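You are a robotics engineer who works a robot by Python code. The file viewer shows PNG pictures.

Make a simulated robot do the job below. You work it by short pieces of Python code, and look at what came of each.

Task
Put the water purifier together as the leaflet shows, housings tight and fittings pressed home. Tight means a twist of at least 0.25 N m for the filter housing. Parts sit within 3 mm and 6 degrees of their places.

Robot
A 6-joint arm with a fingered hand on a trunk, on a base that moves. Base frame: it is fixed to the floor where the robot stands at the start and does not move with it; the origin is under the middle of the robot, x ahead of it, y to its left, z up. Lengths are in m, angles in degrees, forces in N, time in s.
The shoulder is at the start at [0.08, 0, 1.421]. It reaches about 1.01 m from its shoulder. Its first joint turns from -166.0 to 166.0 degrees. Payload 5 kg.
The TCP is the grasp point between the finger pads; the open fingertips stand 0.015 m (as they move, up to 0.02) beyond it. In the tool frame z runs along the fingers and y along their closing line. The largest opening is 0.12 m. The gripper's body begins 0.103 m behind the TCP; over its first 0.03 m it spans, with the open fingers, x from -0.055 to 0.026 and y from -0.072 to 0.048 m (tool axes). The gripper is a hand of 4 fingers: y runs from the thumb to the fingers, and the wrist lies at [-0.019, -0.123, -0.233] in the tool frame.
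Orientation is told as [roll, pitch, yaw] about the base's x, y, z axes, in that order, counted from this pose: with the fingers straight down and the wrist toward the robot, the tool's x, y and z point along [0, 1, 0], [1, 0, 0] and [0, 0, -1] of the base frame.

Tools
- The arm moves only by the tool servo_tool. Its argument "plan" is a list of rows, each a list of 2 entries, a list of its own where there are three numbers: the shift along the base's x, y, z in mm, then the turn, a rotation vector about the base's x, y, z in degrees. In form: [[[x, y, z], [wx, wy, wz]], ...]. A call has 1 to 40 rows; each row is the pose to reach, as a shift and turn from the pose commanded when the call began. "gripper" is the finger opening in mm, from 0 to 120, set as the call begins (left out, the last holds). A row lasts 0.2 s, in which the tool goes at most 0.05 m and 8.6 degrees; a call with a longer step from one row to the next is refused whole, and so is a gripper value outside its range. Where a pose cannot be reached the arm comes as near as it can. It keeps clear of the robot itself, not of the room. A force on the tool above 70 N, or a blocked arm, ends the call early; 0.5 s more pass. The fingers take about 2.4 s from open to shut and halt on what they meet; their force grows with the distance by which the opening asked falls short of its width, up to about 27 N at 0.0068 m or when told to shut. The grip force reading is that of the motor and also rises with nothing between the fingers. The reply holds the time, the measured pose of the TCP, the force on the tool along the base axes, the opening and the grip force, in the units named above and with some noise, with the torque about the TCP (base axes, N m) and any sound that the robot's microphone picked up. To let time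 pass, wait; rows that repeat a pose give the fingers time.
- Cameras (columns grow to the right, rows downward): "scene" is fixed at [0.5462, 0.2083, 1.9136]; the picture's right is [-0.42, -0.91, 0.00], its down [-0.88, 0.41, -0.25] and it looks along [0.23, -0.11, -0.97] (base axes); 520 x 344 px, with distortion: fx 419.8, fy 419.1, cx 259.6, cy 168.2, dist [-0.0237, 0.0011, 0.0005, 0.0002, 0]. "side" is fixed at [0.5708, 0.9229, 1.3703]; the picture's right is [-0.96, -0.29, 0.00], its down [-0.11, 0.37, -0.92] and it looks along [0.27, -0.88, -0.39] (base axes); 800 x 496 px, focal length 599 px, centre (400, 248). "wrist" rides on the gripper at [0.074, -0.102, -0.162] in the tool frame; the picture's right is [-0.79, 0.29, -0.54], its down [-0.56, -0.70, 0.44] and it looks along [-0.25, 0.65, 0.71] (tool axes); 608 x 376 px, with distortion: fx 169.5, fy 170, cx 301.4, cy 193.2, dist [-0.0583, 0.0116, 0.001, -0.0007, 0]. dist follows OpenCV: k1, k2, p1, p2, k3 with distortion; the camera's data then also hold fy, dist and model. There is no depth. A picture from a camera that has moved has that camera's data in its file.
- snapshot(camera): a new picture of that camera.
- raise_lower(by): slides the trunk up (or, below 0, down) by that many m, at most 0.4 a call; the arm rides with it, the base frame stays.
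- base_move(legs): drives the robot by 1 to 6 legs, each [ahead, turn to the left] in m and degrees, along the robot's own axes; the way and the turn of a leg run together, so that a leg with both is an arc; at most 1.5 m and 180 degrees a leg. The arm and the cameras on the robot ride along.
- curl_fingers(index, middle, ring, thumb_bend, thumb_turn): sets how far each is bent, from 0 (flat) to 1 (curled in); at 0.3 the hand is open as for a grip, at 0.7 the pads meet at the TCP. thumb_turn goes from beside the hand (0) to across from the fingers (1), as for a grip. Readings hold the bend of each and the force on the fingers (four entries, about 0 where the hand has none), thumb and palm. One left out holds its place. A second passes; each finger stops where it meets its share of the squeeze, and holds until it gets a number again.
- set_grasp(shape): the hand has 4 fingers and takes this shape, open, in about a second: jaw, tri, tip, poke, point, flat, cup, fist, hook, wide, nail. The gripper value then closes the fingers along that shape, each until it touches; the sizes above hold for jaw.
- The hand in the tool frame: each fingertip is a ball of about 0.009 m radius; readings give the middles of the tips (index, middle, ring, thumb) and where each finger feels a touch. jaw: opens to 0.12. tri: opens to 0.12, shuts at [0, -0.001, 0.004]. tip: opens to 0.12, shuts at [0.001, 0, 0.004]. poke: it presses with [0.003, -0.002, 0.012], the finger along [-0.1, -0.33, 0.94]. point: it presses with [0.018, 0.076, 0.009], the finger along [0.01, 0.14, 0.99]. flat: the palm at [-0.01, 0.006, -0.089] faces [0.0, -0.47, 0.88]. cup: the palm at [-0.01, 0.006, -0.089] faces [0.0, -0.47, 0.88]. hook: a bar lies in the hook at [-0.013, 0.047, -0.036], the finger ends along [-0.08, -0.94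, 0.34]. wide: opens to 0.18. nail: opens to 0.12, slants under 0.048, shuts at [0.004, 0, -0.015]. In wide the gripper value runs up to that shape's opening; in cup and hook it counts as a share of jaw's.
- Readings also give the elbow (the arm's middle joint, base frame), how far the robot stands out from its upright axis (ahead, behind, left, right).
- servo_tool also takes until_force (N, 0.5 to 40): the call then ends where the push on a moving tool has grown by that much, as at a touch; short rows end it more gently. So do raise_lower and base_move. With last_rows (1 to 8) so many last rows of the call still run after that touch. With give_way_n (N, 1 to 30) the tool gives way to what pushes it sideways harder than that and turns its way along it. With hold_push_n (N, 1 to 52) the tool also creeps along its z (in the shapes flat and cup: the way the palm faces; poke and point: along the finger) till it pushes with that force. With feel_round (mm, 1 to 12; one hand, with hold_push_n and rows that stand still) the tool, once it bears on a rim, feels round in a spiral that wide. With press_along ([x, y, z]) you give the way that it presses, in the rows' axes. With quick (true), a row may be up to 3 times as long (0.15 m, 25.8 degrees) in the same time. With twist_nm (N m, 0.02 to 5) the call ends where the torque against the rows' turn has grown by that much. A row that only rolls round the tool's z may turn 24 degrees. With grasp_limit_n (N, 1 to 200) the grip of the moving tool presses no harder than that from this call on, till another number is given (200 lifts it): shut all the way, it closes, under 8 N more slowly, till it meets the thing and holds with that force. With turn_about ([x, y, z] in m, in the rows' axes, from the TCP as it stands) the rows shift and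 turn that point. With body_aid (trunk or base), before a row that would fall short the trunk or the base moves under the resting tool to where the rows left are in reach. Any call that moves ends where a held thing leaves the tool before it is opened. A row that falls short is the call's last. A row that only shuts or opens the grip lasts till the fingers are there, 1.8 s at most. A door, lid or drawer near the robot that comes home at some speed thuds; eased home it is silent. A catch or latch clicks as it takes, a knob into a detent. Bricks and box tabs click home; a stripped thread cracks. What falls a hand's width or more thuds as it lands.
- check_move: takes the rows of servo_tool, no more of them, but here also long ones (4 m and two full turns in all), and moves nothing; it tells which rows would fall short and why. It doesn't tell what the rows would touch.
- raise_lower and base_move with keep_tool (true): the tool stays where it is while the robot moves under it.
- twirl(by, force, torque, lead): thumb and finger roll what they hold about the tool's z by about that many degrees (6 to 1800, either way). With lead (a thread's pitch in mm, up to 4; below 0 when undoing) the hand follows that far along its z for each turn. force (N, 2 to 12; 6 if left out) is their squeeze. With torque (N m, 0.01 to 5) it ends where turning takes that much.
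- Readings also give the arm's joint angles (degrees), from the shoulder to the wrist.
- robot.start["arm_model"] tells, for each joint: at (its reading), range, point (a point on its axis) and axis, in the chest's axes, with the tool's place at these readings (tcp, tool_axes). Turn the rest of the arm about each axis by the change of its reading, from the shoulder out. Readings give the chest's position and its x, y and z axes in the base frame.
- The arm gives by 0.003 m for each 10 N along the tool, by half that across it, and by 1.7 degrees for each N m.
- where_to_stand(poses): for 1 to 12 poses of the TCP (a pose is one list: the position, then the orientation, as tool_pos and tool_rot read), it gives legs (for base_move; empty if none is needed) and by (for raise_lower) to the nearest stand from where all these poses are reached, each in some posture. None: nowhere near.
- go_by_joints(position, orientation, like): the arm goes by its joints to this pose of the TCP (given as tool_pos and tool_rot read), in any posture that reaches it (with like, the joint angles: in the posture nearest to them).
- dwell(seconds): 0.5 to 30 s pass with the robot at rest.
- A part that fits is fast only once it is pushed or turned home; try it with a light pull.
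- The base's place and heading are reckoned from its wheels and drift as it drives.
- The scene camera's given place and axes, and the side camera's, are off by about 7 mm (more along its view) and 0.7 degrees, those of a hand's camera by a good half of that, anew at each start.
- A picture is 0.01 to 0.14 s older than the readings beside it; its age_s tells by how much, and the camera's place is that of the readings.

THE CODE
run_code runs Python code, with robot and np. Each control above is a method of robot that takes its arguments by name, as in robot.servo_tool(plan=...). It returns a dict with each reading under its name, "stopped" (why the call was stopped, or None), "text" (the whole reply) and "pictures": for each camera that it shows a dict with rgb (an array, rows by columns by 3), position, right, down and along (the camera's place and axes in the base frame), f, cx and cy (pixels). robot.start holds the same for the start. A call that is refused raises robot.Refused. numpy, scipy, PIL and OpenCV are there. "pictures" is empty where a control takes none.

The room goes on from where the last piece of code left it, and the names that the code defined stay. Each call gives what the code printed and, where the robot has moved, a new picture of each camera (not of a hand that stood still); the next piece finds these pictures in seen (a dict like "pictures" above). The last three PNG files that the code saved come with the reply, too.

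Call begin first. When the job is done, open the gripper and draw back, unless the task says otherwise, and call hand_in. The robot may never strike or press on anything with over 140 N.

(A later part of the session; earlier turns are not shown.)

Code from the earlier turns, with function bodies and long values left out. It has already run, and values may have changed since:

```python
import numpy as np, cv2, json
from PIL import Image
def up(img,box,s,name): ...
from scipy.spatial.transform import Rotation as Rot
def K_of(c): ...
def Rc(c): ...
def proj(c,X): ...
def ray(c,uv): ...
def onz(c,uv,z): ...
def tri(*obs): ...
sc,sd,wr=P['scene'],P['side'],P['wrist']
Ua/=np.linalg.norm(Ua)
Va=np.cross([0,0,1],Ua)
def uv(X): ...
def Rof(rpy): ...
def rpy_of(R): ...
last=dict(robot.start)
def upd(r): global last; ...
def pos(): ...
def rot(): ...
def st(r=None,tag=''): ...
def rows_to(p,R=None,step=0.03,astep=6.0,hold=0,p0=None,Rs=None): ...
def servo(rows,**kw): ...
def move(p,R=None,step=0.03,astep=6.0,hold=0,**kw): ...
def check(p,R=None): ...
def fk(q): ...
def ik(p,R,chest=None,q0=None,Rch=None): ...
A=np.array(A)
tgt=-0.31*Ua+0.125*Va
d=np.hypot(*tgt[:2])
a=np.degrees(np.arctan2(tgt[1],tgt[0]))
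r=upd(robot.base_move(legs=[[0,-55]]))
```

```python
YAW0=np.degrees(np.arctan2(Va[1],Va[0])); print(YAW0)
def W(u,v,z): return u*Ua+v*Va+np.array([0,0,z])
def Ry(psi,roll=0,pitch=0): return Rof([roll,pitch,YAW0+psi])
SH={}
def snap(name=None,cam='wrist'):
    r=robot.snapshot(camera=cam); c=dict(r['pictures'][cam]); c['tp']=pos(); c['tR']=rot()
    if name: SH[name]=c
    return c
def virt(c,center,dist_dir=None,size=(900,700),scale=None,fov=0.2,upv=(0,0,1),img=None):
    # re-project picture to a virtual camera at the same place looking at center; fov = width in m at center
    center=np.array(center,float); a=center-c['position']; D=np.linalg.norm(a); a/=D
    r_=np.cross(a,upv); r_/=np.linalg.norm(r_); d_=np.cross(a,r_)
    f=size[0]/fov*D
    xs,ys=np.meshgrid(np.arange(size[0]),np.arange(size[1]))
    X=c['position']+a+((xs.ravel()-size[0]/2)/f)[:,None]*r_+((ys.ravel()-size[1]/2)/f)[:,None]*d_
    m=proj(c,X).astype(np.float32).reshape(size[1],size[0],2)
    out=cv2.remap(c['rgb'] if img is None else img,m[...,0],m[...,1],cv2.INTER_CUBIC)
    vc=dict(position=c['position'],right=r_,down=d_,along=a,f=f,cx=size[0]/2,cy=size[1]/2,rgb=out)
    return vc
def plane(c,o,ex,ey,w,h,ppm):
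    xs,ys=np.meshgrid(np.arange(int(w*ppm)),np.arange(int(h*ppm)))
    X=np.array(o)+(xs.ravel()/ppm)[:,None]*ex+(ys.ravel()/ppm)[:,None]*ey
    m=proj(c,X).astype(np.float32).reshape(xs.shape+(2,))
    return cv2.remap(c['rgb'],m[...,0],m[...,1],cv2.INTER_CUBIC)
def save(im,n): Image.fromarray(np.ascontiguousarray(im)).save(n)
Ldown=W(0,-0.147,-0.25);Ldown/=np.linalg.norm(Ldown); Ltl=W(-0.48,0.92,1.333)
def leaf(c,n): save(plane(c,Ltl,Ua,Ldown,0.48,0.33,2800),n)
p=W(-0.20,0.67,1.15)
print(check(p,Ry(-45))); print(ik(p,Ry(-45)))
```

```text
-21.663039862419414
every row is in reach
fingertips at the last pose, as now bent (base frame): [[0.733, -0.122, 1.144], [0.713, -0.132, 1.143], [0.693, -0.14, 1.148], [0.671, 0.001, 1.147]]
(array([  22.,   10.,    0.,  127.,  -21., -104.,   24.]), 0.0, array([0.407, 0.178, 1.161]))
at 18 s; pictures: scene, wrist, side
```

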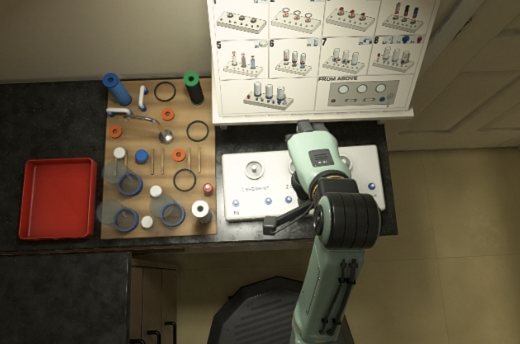

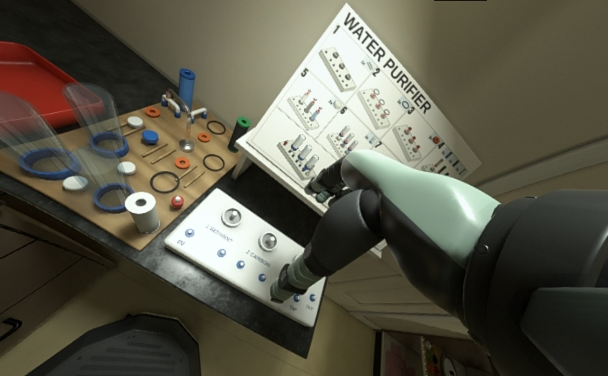

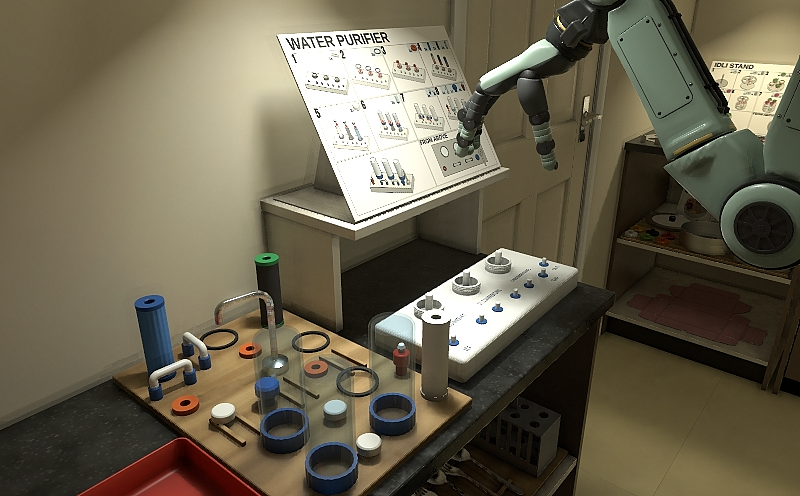

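```python
c=snap('v0')
r=move(W(-0.24,0.65,1.12),Ry(-65),until_force=8); st()
c=snap('l1'); leaf(c,'a.png')
r=move(W(-0.03,0.65,1.11),Ry(-65)); st()
c=snap('l2'); leaf(c,'b.png')
```

```text
pos [0.6945, -0.0175, 1.1185] rot [0.3, -0.1, -86.6] F [0.2, -0.6, 0.0] T [0.0, 0.02, 0.02] w 0.1198 g 0.0 ff [0.0, 0.0, 0.0, 0.0, 0.0, 0.0] stop None
 pos [0.616, -0.2137, 1.1097] rot [0.0, 0.1, -86.6] F [0.4, 0.1, 0.1] T [-0.04, 0.01, 0.0] w 0.1199 g 0.1 ff [0.1, 0.0, 0.0, 0.1, 0.1, 0.0] stop None
at 24 s; pictures: scene, wrist, side, a.png, b.png
```

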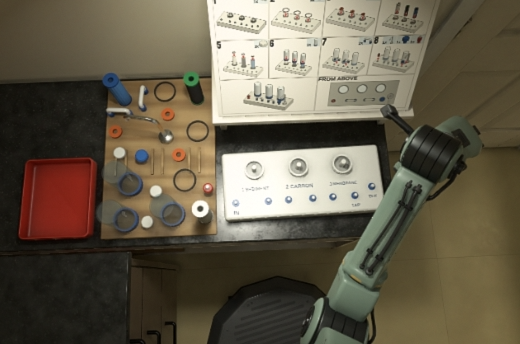

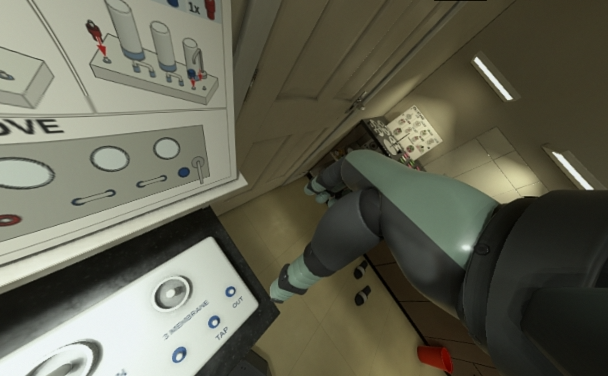

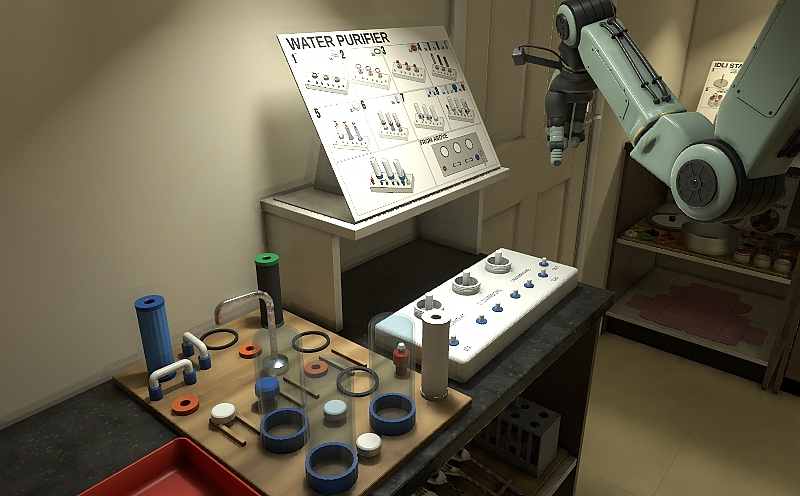

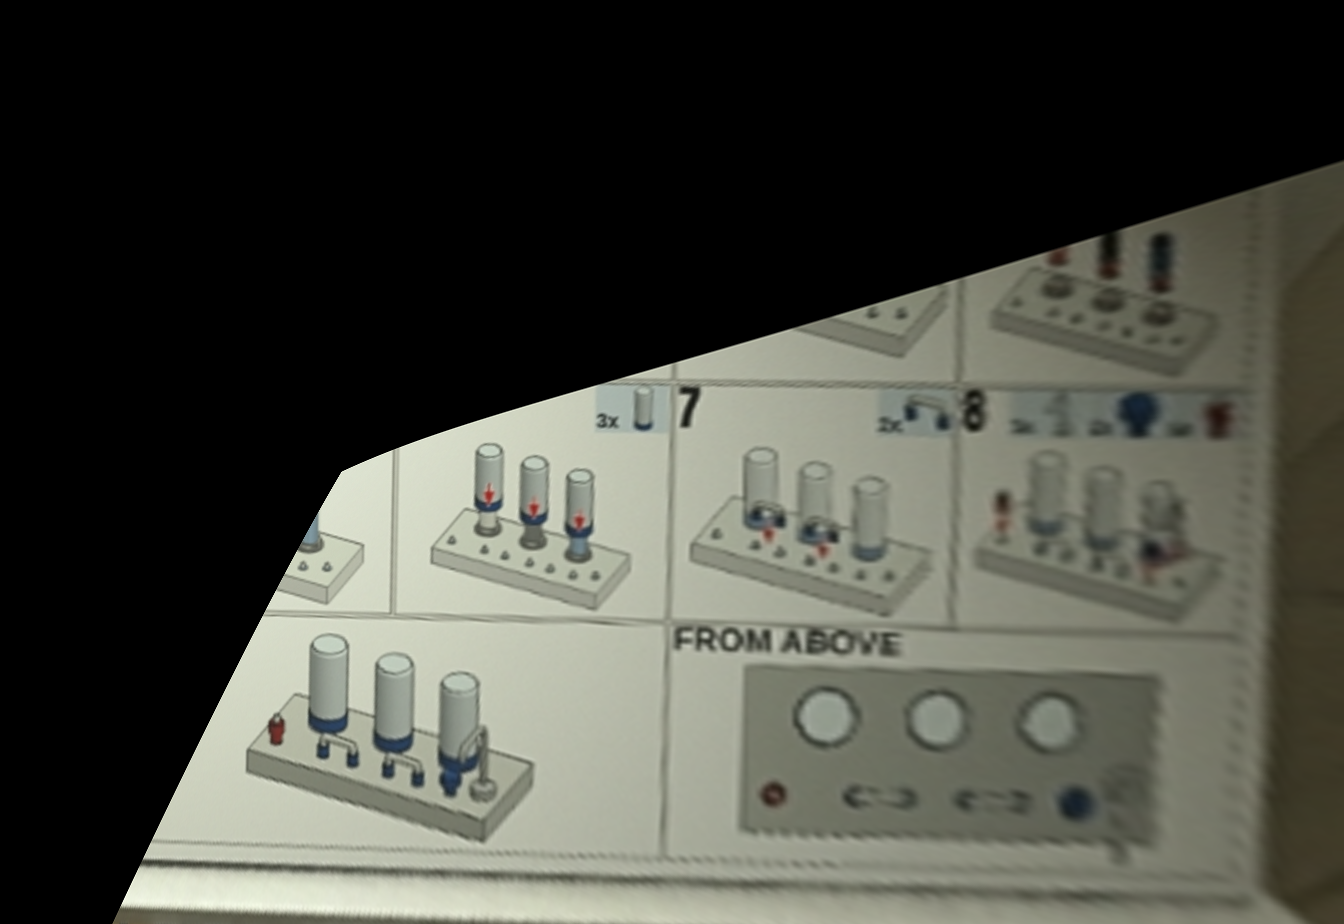

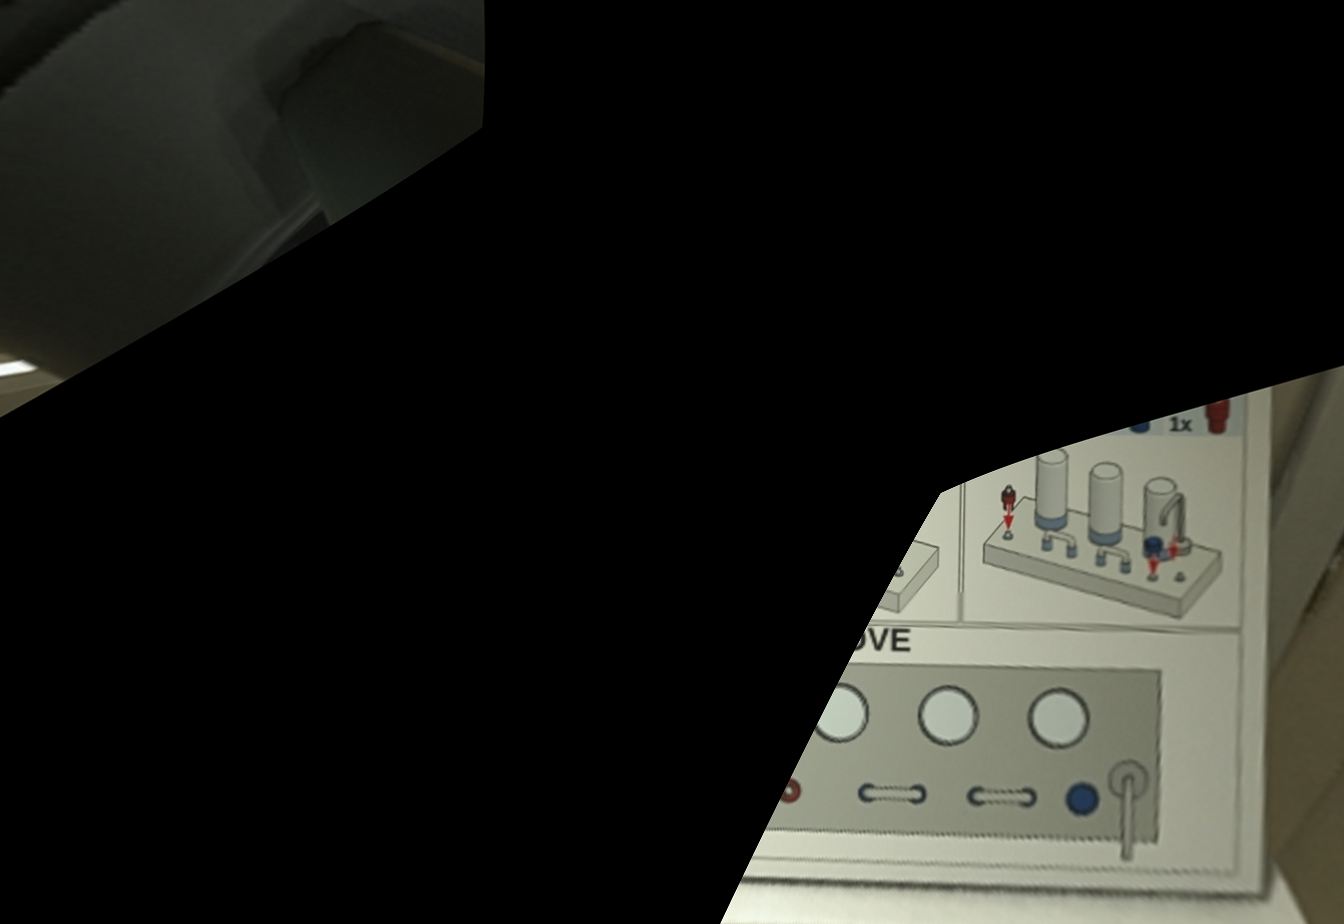

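```python
print(check(W(-0.05,0.70,1.22),Ry(-55)),check(W(-0.27,0.70,1.22),Ry(-55)))
r=move(W(-0.05,0.70,1.22),Ry(-55)); st()
c=snap('l3'); leaf(c,'a.png')
r=move(W(-0.29,0.70,1.21),Ry(-55)); st()
c=snap('l4'); leaf(c,'b.png')
```

```text
every row is in reach
fingertips at the last pose, as now bent (base frame): [[0.691, -0.275, 1.216], [0.67, -0.281, 1.215], [0.649, -0.286, 1.22], [0.652, -0.143, 1.218]] would fall short: row 5, 6 (row 5: joint 5 at its end (1 is at the shoulder); short by 0.006 m and 0.0 degrees; no clear posture reaches the last pose from here; it does with the base -0.1 m ahead and 0.0 to the left; it does with the tool turned by [3.0, -15.0, 0.0] degrees about the base axes; with body_aid the robot looks for a place from which the rows are in reach)
fingertips at the last pose, as now bent (base frame): [[0.773, -0.071, 1.216], [0.752, -0.077, 1.215], [0.73, -0.082, 1.22], [0.733, 0.062, 1.218]]
 pos [0.6674, -0.2113, 1.2196] rot [-0.1, 0.3, -76.7] F [-0.1, -0.3, 0.3] T [-0.01, 0.0, 0.01] w 0.1199 g 0.1 ff [0.0, 0.1, 0.0, 0.0, 0.0, 0.0] stop None
 pos [0.7313, -0.0555, 1.2107] rot [0.0, -0.9, -76.4] F [-1.0, 0.3, 0.1] T [-0.02, -0.02, -0.02] w 0.1199 g 0.0 ff [0.0, 0.0, 0.0, 0.0, 0.0, 0.2] stop None
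at 28 s; pictures: scene, wrist, side, a.png, b.png
```

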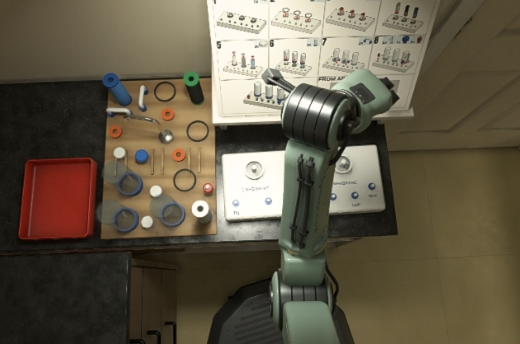

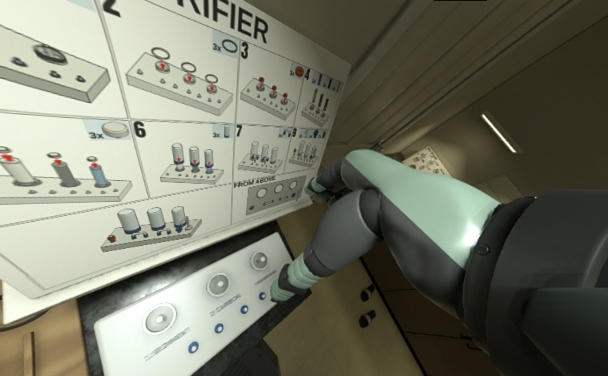

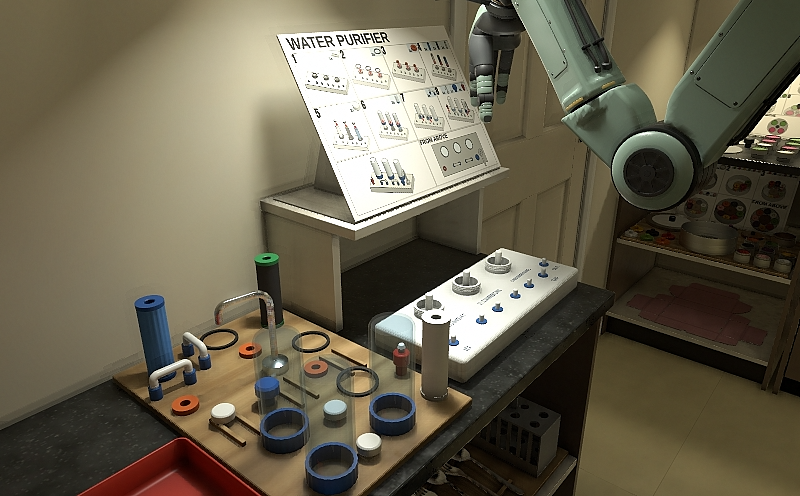

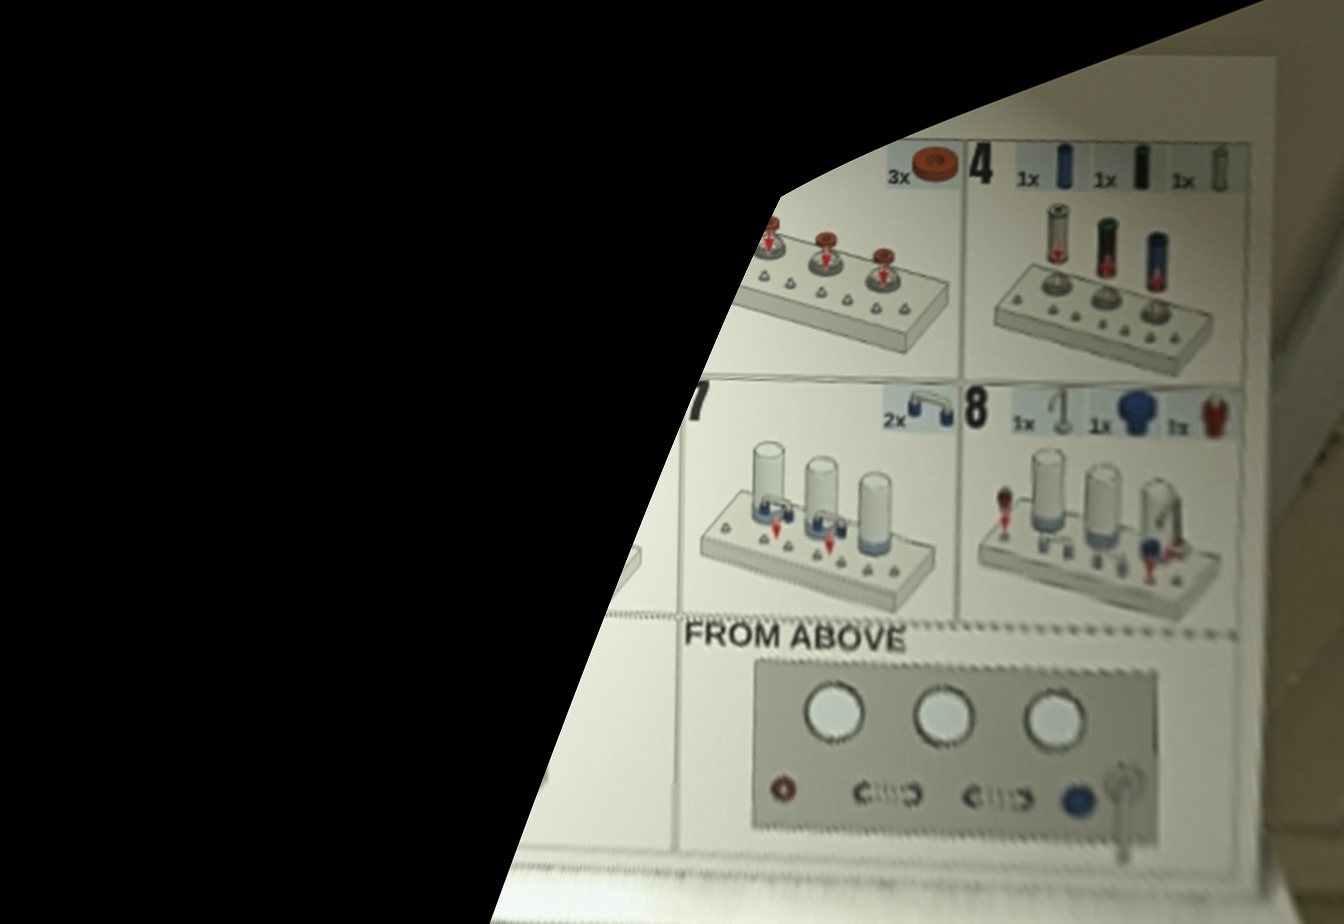

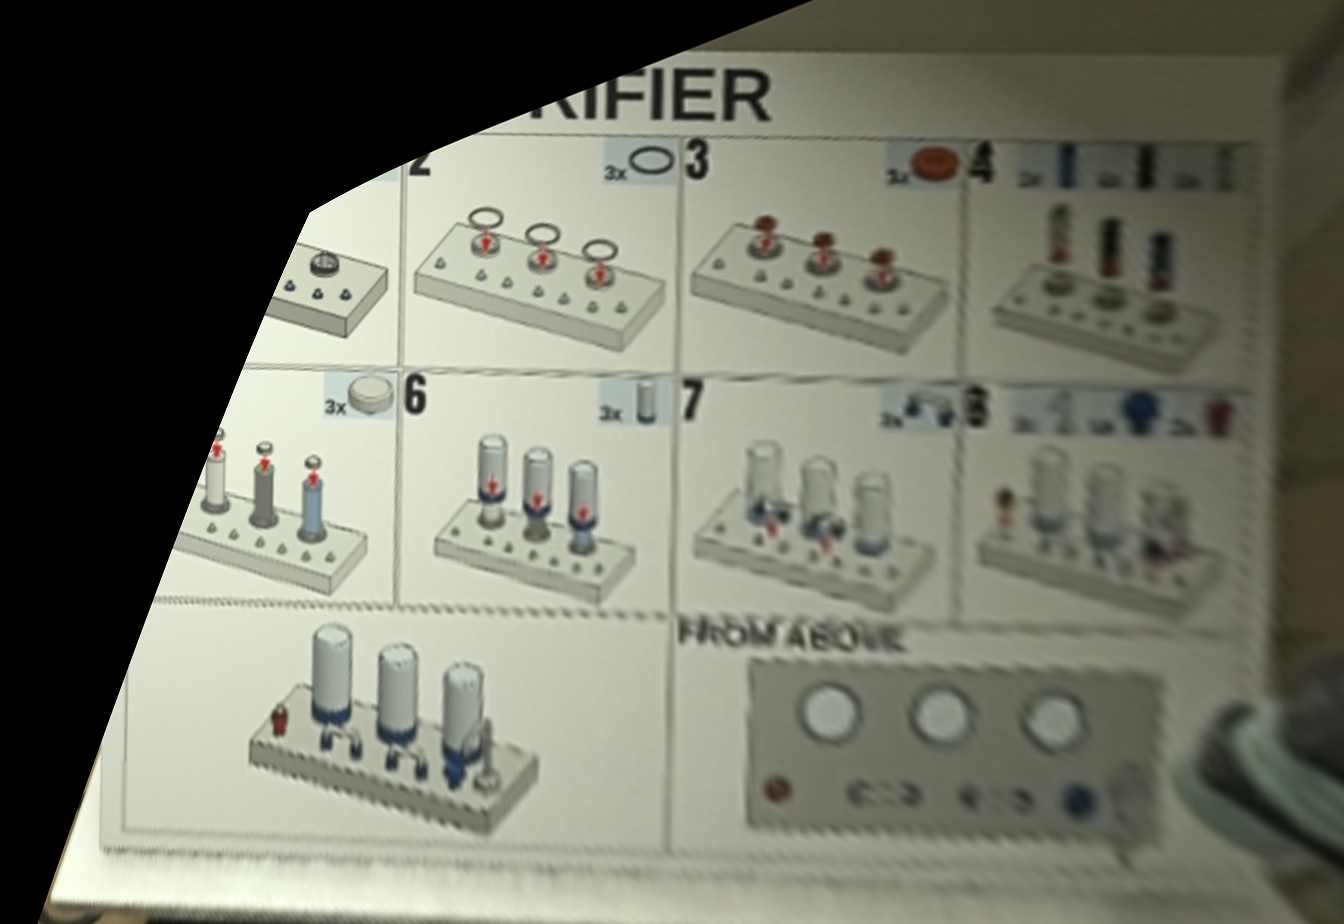

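```python
# world model in counter coords (u,v,z)
BOX={'counter':((-1.5,0.507,0.0),(-0.04,0.98,0.865)),'side':((-1.5,-0.5,0),(-0.70,0.507,0.865)),'wall':((-2,0.965,0),(1,1.2,3)),
'shelf':((-0.48,0.75,1.035),(-0.025,0.98,1.068)),'legL':((-0.475,0.77,0.86),(-0.45,0.98,1.05)),'legR':((-0.06,0.77,0.86),(-0.03,0.98,1.05)),
'pbase':((-0.47,0.565,0.86),(-0.075,0.725,0.905)),'tray':((-1.0,0.53,0.86),(-0.785,0.75,0.905))}
def cuv(uvp,z): a=uv(onz(sc,uvp,z)); return [a[0],a[1]]
CYL={'cblue':cuv((110.3,79.5),0.99)+[0.018,0.87,0.992],'cgreen':cuv((190.8,78.5),0.99)+[0.018,0.87,0.992],'cwhite':cuv((199.8,208.3),0.99)+[0.018,0.87,0.992],
'h1':cuv((129.7,183.8),0.895)+[0.029,0.87,1.02],'h2':cuv((125.5,219.3),0.895)+[0.029,0.87,1.02],'h3':cuv((172.3,213.7),0.895)+[0.029,0.87,1.02],
'spout':cuv((166,136),0.885)+[0.018,0.87,0.99]}
CYL['spout2']=[CYL['spout'][0]-0.035,CYL['spout'][1],0.008,0.95,0.99]; CYL['spout3']=[CYL['spout'][0]-0.07,CYL['spout'][1],0.008,0.95,0.99]
print(CYL)
def hand_spheres(tips=None,width=None):
    tips=np.array(last['fingertips'] if tips is None else tips,float); S=[]
    wr_=np.array([-0.019,-0.123,-0.233]); ax=np.array([0,0.602,0.799])
    for t,rr in [(0,0.055),(0.05,0.045),(0.09,0.042),(0.125,0.036)]: S.append((*(wr_+ax*t),rr))
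    for x in (-0.036,-0.014,0.005):
        S.append((x,-0.015,-0.118,0.024)); S.append((x,0.015,-0.098,0.022))
    for i,x in enumerate((0.008,-0.014,-0.036)):
        k=np.array([x,0.03,-0.088]); t=tips[i]; m=(k+t)/2; L=np.linalg.norm(t-k); b=np.sqrt(max(0.052**2-(L/2)**2,0.00002))
        n=np.cross(t-k,[1,0,0]); n/=np.linalg.norm(n); n=n if n[1]>0 else -n; m=m+n*b
        for a_,b_,r0,r1 in((k,m,0.014,0.012),(m,t,0.012,0.009)):
            for s in np.linspace(0,1,4): S.append((*(a_+(b_-a_)*s),r0+(r1-r0)*s))
    k=np.array([0,-0.05,-0.115]); t=tips[3]
    for s in np.linspace(0,1,7): S.append((*(k+(t-k)*s+np.array([0,-0.008*np.sin(np.pi*s),0])),0.018-0.009*s))
    S.append((0.085,-0.11,-0.172,0.026)); S.append((0.04,-0.10,-0.19,0.02))
    return np.array(S)
def clear(p,R,tips=None,skip=(),arm=True,n=3,chest=None):
    S=hand_spheres(tips); C=S[:,:3]@R.T+p; rad=S[:,3]; info=''
    if arm:
        q,e,el=ik(p,R,chest=chest); wr_=R@np.array([-0.019,-0.123,-0.233])+p
        C=np.r_[C,[el+(wr_-el)*s for s in np.linspace(0,1,7)]]; rad=np.r_[rad,[0.07,0.075,0.07,0.06,0.055,0.05,0.05]]; info=(q.tolist(),e)
    Cw=np.c_[C@Ua,C@Va,C[:,2]]; D={}
    for k,(a,b) in BOX.items():
        d=np.linalg.norm(np.maximum(0,np.maximum(np.array(a)-Cw,Cw-np.array(b))),axis=1)-rad; D[k]=d.min()
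    for k,(u,v,r_,z0,z1) in CYL.items():
        d=np.hypot(np.maximum(0,np.hypot(Cw[:,0]-u,Cw[:,1]-v)-r_),np.maximum(0,np.maximum(z0-Cw[:,2],Cw[:,2]-z1)))-rad; D[k]=d.min()
    a=np.array([0.763,1.066]);b=np.array([0.915,1.325]); t=np.clip((Cw[:,1:]-a)@(b-a)/((b-a)@(b-a)),0,1)
    D['leaf']=(np.hypot(np.linalg.norm(Cw[:,1:]-a-t[:,None]*(b-a),axis=1),np.maximum(0,np.maximum(-0.472-Cw[:,0],Cw[:,0]+0.026)))-rad).min()
    out=sorted([(round(float(v)*1000),k) for k,v in D.items() if k not in skip])[:n]
    return out,info
def pathclear(p,R,skip=(),tips=None,p0=None,Rs=None):
    p0=pos() if p0 is None else p0; Rs=rot() if Rs is None else Rs
    w=Rot.from_matrix(R@Rs.T).as_rotvec(); N=int(max(np.linalg.norm(p-p0)/0.012,np.degrees(np.linalg.norm(w))/5))+2
    return min(clear(p0+(p-p0)*s,Rot.from_rotvec(w*s).as_matrix()@Rs,tips,skip,arm=(i%4==0 or i==N-1),n=1)[0][0] for i,s in enumerate(np.linspace(0,1,N)))
def go(p,R=None,minc=8,skip=(),quiet=False,**kw):
    R=rot() if R is None else R; p=np.array(p,float)
    c=pathclear(p,R,skip)
    if c[0]<minc: raise Exception(f'clearance {c}')
    t=check(p,R)
    if not t.startswith('every'): raise Exception(t)
    r=move(p,R,**kw)
    if not quiet: print('go',uv(pos()),'psi',round(last['tool_rot'][2]-YAW0,1),'err',np.round((pos()-p)*1000,1),'clr',c,'stop',r['stopped'])
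    return r
go(W(-0.25,0.62,1.12),Ry(-30))
for i,(u,v,z,psi) in enumerate([(-0.2,0.61,1.0,-30),(-0.06,0.60,0.98,-60),(-0.06,0.60,0.98,0),(-0.2,0.58,0.98,20),(-0.33,0.60,0.99,0),(-0.32,0.62,0.98,-50)]):
    go(W(u,v,z),Ry(psi),hold=2); snap(f'c{i}')
save(np.vstack([np.hstack([SH[f'c{i}']['rgb'] for i in j]) for j in ((0,1),(2,3),(4,5))]),'a.png')
```

```text
{'cblue': [np.float64(-0.73), np.float64(0.913), 0.018, 0.87, 0.992], 'cgreen': [np.float64(-0.535), np.float64(0.904), 0.018, 0.87, 0.992], 'cwhite': [np.float64(-0.519), np.float64(0.587), 0.018, 0.87, 0.992], 'h1': [np.float64(-0.705), np.float64(0.674), 0.029, 0.87, 1.02], 'h2': [np.float64(-0.714), np.float64(0.586), 0.029, 0.87, 1.02], 'h3': [np.float64(-0.599), np.float64(0.593), 0.029, 0.87, 1.02], 'spout': [np.float64(-0.617), np.float64(0.798), 0.018, 0.87, 0.99], 'spout2': [np.float64(-0.652), np.float64(0.798), 0.008, 0.95, 0.99], 'spout3': [np.float64(-0.687), np.float64(0.798), 0.008, 0.95, 0.99]}
go [-0.251  0.618  1.122] psi -30.1 err [-1.5  1.6  2.4] clr (74, 'shelf') stop None
go [-0.2    0.612  1.   ] psi -30.0 err [ 2.  -1.  -0.5] clr (64, 'shelf') stop None
go [-0.059  0.6    0.979] psi -59.8 err [-0.4 -1.3 -0.6] clr (64, 'pbase') stop None
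go [-0.06   0.601  0.979] psi -0.3 err [ 0.7 -0.1 -0.8] clr (63, 'pbase') stop None
go [-0.2    0.578  0.979] psi 20.4 err [-2.2  1.2 -0.8] clr (61, 'pbase') stop None
go [-0.33   0.603  0.992] psi -0.0 err [ 3.1 -1.6  2.2] clr (60, 'pbase') stop None
go [-0.321  0.617  0.979] psi -50.1 err [-2.   2.2 -0.9] clr (61, 'pbase') stop None
at 41 s; pictures: scene, wrist, side, a.png
```

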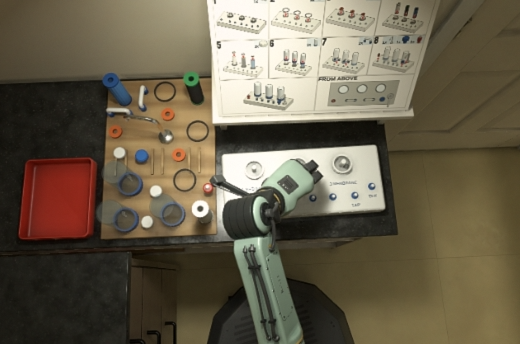

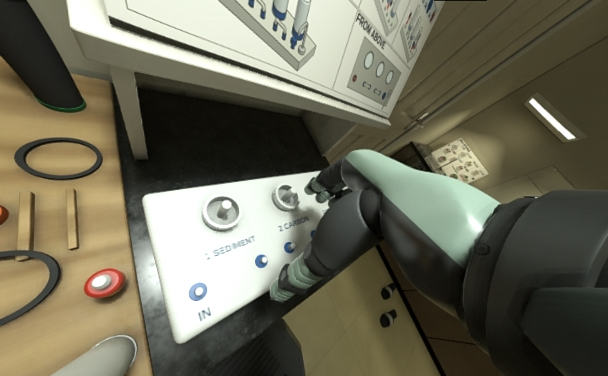

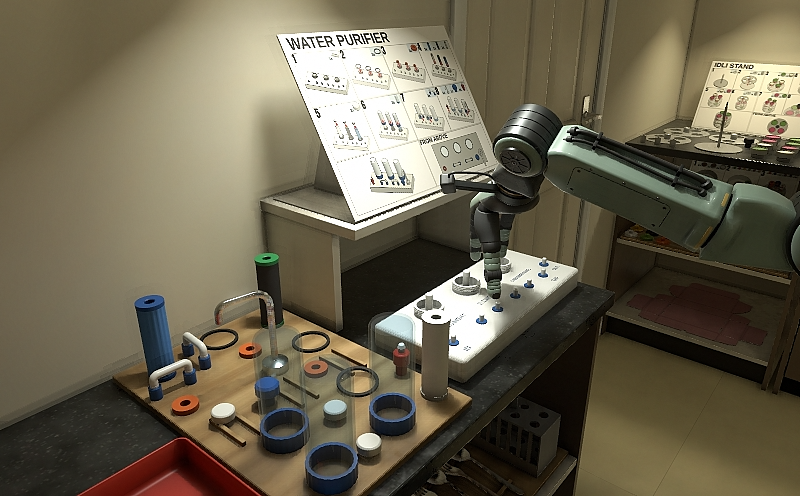

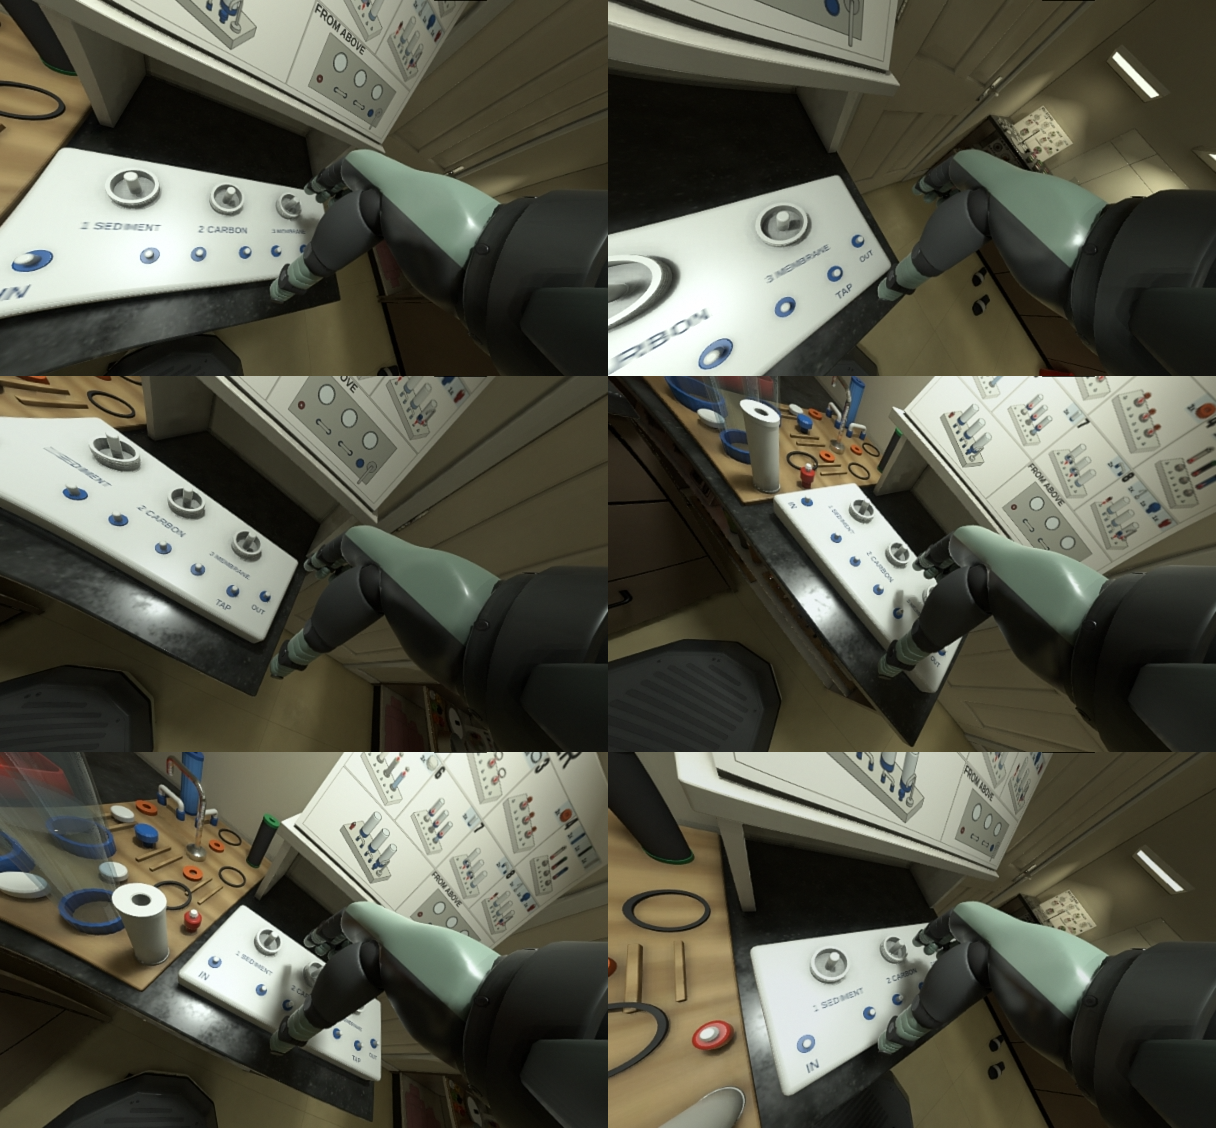

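```python
go(W(-0.33,0.60,1.10),Ry(-20))
k=6
for (u,v,z,psi,ro,pi) in [(-0.42,0.62,1.08,-10,0,0),(-0.50,0.66,1.08,0,0,0),(-0.57,0.78,1.07,0,0,0),(-0.58,0.82,1.06,35,0,0),(-0.62,0.70,1.08,-30,0,0),(-0.58,0.66,1.09,50,0,0),(-0.50,0.60,1.09,20,0,-25),(-0.42,0.55,1.09,0,20,0),(-0.30,0.58,1.06,0,-20,0),(-0.22,0.56,1.04,0,0,20),(-0.22,0.62,1.04,0,0,-25)]:
    try:
        go(W(u,v,z),Ry(psi,ro,pi),hold=2,minc=25); snap(f'c{k}'); k+=1
    except Exception as e: print('skip',u,v,z,psi,e)
print(k)
ims=[SH[f'c{i}']['rgb'] for i in range(6,12)]
save(np.vstack([np.hstack(ims[j:j+2]) for j in (0,2,4)]),'a.png')
```

```text
go [-0.331  0.6    1.098] psi -19.8 err [ 0.1  1.  -1.7] clr (61, 'pbase') stop None
go [-0.416  0.62   1.08 ] psi -10.2 err [-1.4 -4.1  0.2] clr (54, 'shelf') stop None
skip -0.5 0.66 1.08 0 clearance (14, 'shelf')
skip -0.57 0.78 1.07 0 clearance (-10, 'leaf')
skip -0.58 0.82 1.06 35 clearance (-10, 'leaf')
skip -0.62 0.7 1.08 -30 clearance (21, 'shelf')
go [-0.581  0.658  1.092] psi 50.1 err [-1.1  1.4  1.7] clr (29, 'shelf') stop None
skip -0.5 0.6 1.09 20 would fall short: row 5 (row 5: the arm would meet the robot's body; short by 0.013 m and 5.0 degrees; the last pose is in reach with the trunk moved by -0.1 m; with body_aid the robot looks for a place from which the rows are in reach)
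fingertips at the last pose, as now bent (base frame): [[0.809, 0.25, 1.115], [0.809, 0.228, 1.114], [0.806, 0.206, 1.119], [0.682, 0.245, 1.059]]
skip -0.42 0.55 1.09 0 would fall short: row 7 (row 7: the arm would meet the robot's body; short by 0.003 m and 1.0 degrees; the last pose is in reach with the trunk moved by -0.05 m; with body_aid the robot looks for a place from which the rows are in reach)
fingertips at the last pose, as now bent (base frame): [[0.735, 0.171, 1.089], [0.729, 0.152, 1.08], [0.721, 0.131, 1.078], [0.604, 0.214, 1.088]]
go [-0.303  0.583  1.06 ] psi 0.1 err [3.5 1.3 0.4] clr (36, 'shelf') stop None
go [-0.221  0.559  1.039] psi 0.2 err [-1.2  1.1 -0.9] clr (89, 'shelf') stop None
go [-0.219  0.622  1.039] psi 0.1 err [ 1.6 -1.9 -1. ] clr (57, 'shelf') stop None
11
Traceback (most recent call last):
  File "code12", line 9, in <module>
    ims=[SH[f'c{i}']['rgb'] for i in range(6,12)]
         ~~^^^^^^^^^
KeyError: 'c11'
at 53 s; pictures: scene, wrist, side
```

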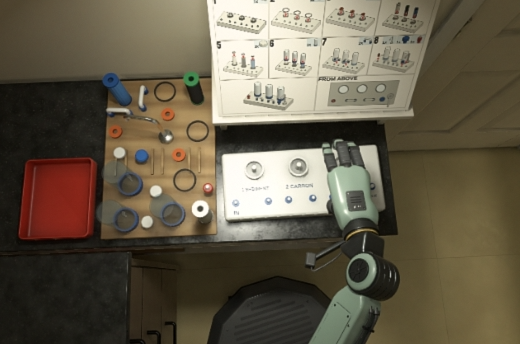

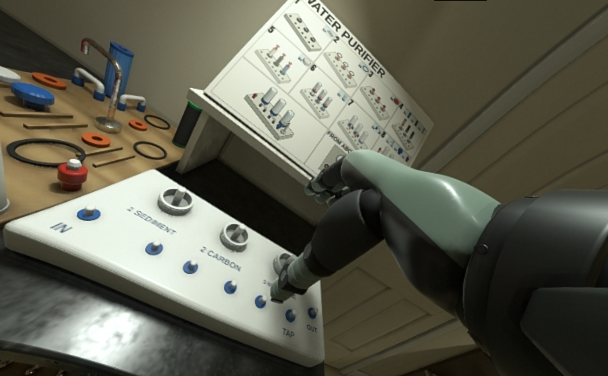

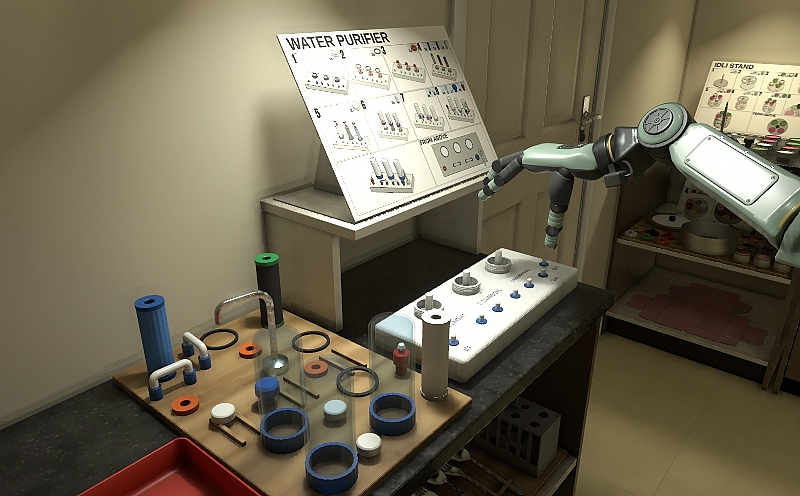

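```python
go(W(-0.35,0.60,1.09),Ry(0))
go(W(-0.58,0.62,1.09),Ry(10))
for (u,v,z,psi,ro,pi) in [(-0.56,0.64,1.07,0,0,0),(-0.60,0.80,1.07,0,0,0),(-0.60,0.82,1.05,35,0,0),(-0.64,0.72,1.07,-25,0,0),(-0.66,0.76,1.06,60,0,0),(-0.60,0.68,1.07,20,0,-20)]:
    try:
        go(W(u,v,z),Ry(psi,ro,pi),hold=2,minc=25); snap(f'c{k}'); k+=1
    except Exception as e: print('skip',u,v,z,psi,e)
print(k)
ims=[SH[f'c{i}']['rgb'] for i in range(k-6,k)]
save(np.vstack([np.hstack(ims[j:j+2]) for j in (0,2,4)]),'a.png')
```

```text
Traceback (most recent call last):
  File "code13", line 2, in <module>
    go(W(-0.35,0.60,1.09),Ry(0))
    ~~^^^^^^^^^^^^^^^^^^^^^^^^^^
  File "code11", line 50, in go
    if not t.startswith('every'): raise Exception(t)
                                  ^^^^^^^^^^^^^^^^^^
Exception: would fall short: row 1, 2, 3, 4 (row 1: the arm would meet the robot's body; short by 0.017 m and 3.0 degrees; another posture of the arm reaches the last pose; with body_aid the robot looks for a place from which the rows are in reach)
fingertips at the last pose, as now bent (base frame): [[0.752, 0.086, 1.087], [0.744, 0.065, 1.086], [0.736, 0.044, 1.091], [0.621, 0.13, 1.089]]
at 53 s; pictures: scene, wrist, side
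```

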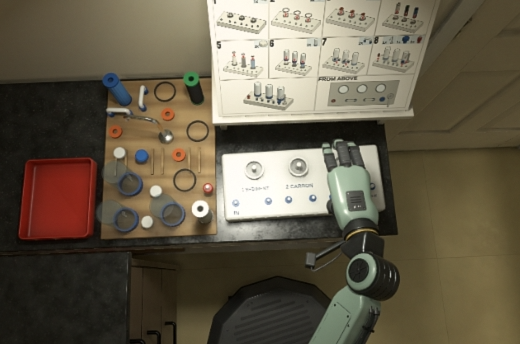

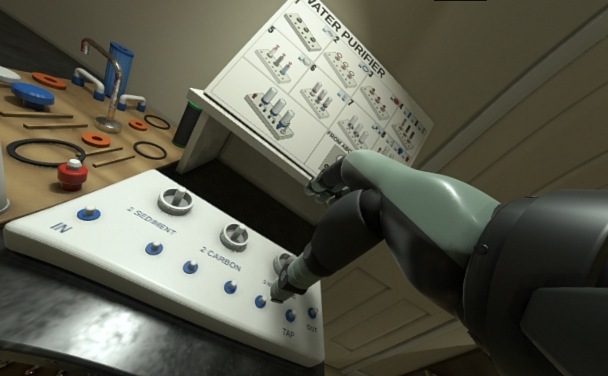

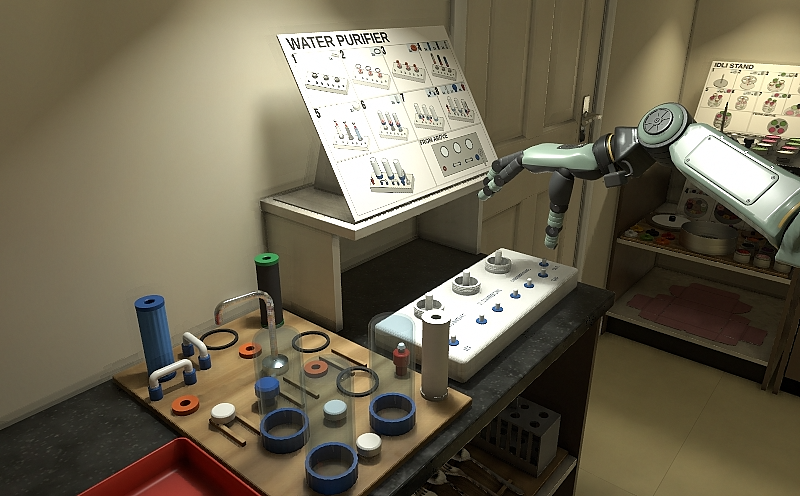

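```python
print(last['joint angles'],last['elbow'])
go(W(-0.22,0.63,1.04),Ry(0))
go(W(-0.35,0.62,1.09),Ry(0))
go(W(-0.58,0.62,1.09),Ry(10))
for (u,v,z,psi,ro,pi) in [(-0.56,0.64,1.07,0,0,0),(-0.60,0.80,1.07,0,0,0),(-0.60,0.82,1.05,35,0,0),(-0.64,0.72,1.07,-25,0,0),(-0.66,0.76,1.06,60,0,0),(-0.60,0.68,1.07,20,0,-20)]:
    try:
        go(W(u,v,z),Ry(psi,ro,pi),hold=2,minc=25); snap(f'c{k}'); k+=1
    except Exception as e: print('skip',u,v,z,psi,e)
print(k)
ims=[SH[f'c{i}']['rgb'] for i in range(k-6,k)]
save(np.vstack([np.hstack(ims[j:j+2]) for j in (0,2,4)]),'a.png')
```

```text
[45.7, -18.4, 0.0, 122.0, 37.2, -52.3, -41.8] [0.2587, 0.3079, 1.1547]
go [-0.219  0.63   1.042] psi -0.4 err [-0.8 -1.   2. ] clr (41, 'shelf') stop None
go [-0.35   0.618  1.089] psi -0.1 err [-1.4  0.7 -1.4] clr (42, 'shelf') stop None
go [-0.581  0.62   1.091] psi 10.2 err [-0.2  0.6  1.4] clr (53, 'shelf') stop None
go [-0.562  0.639  1.07 ] psi 0.1 err [-0.3  2.3  0.1] clr (42, 'h3') stop None
go [-0.598  0.8    1.071] psi 0.1 err [-1.1 -2.   1.1] clr (39, 'h3') stop None
go [-0.599  0.822  1.048] psi 35.0 err [ 1.7 -1.3 -2.2] clr (55, 'leaf') stop None
go [-0.641  0.722  1.07 ] psi -24.8 err [2.3 0.5 0.5] clr (40, 'h1') stop None
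go [-0.66   0.759  1.059] psi 59.8 err [-1.2  0.4 -0.9] clr (40, 'h1') stop None
skip -0.6 0.68 1.07 20 clearance (16, 'h3')
16
at 69 s; pictures: scene, wrist, side, a.png
```

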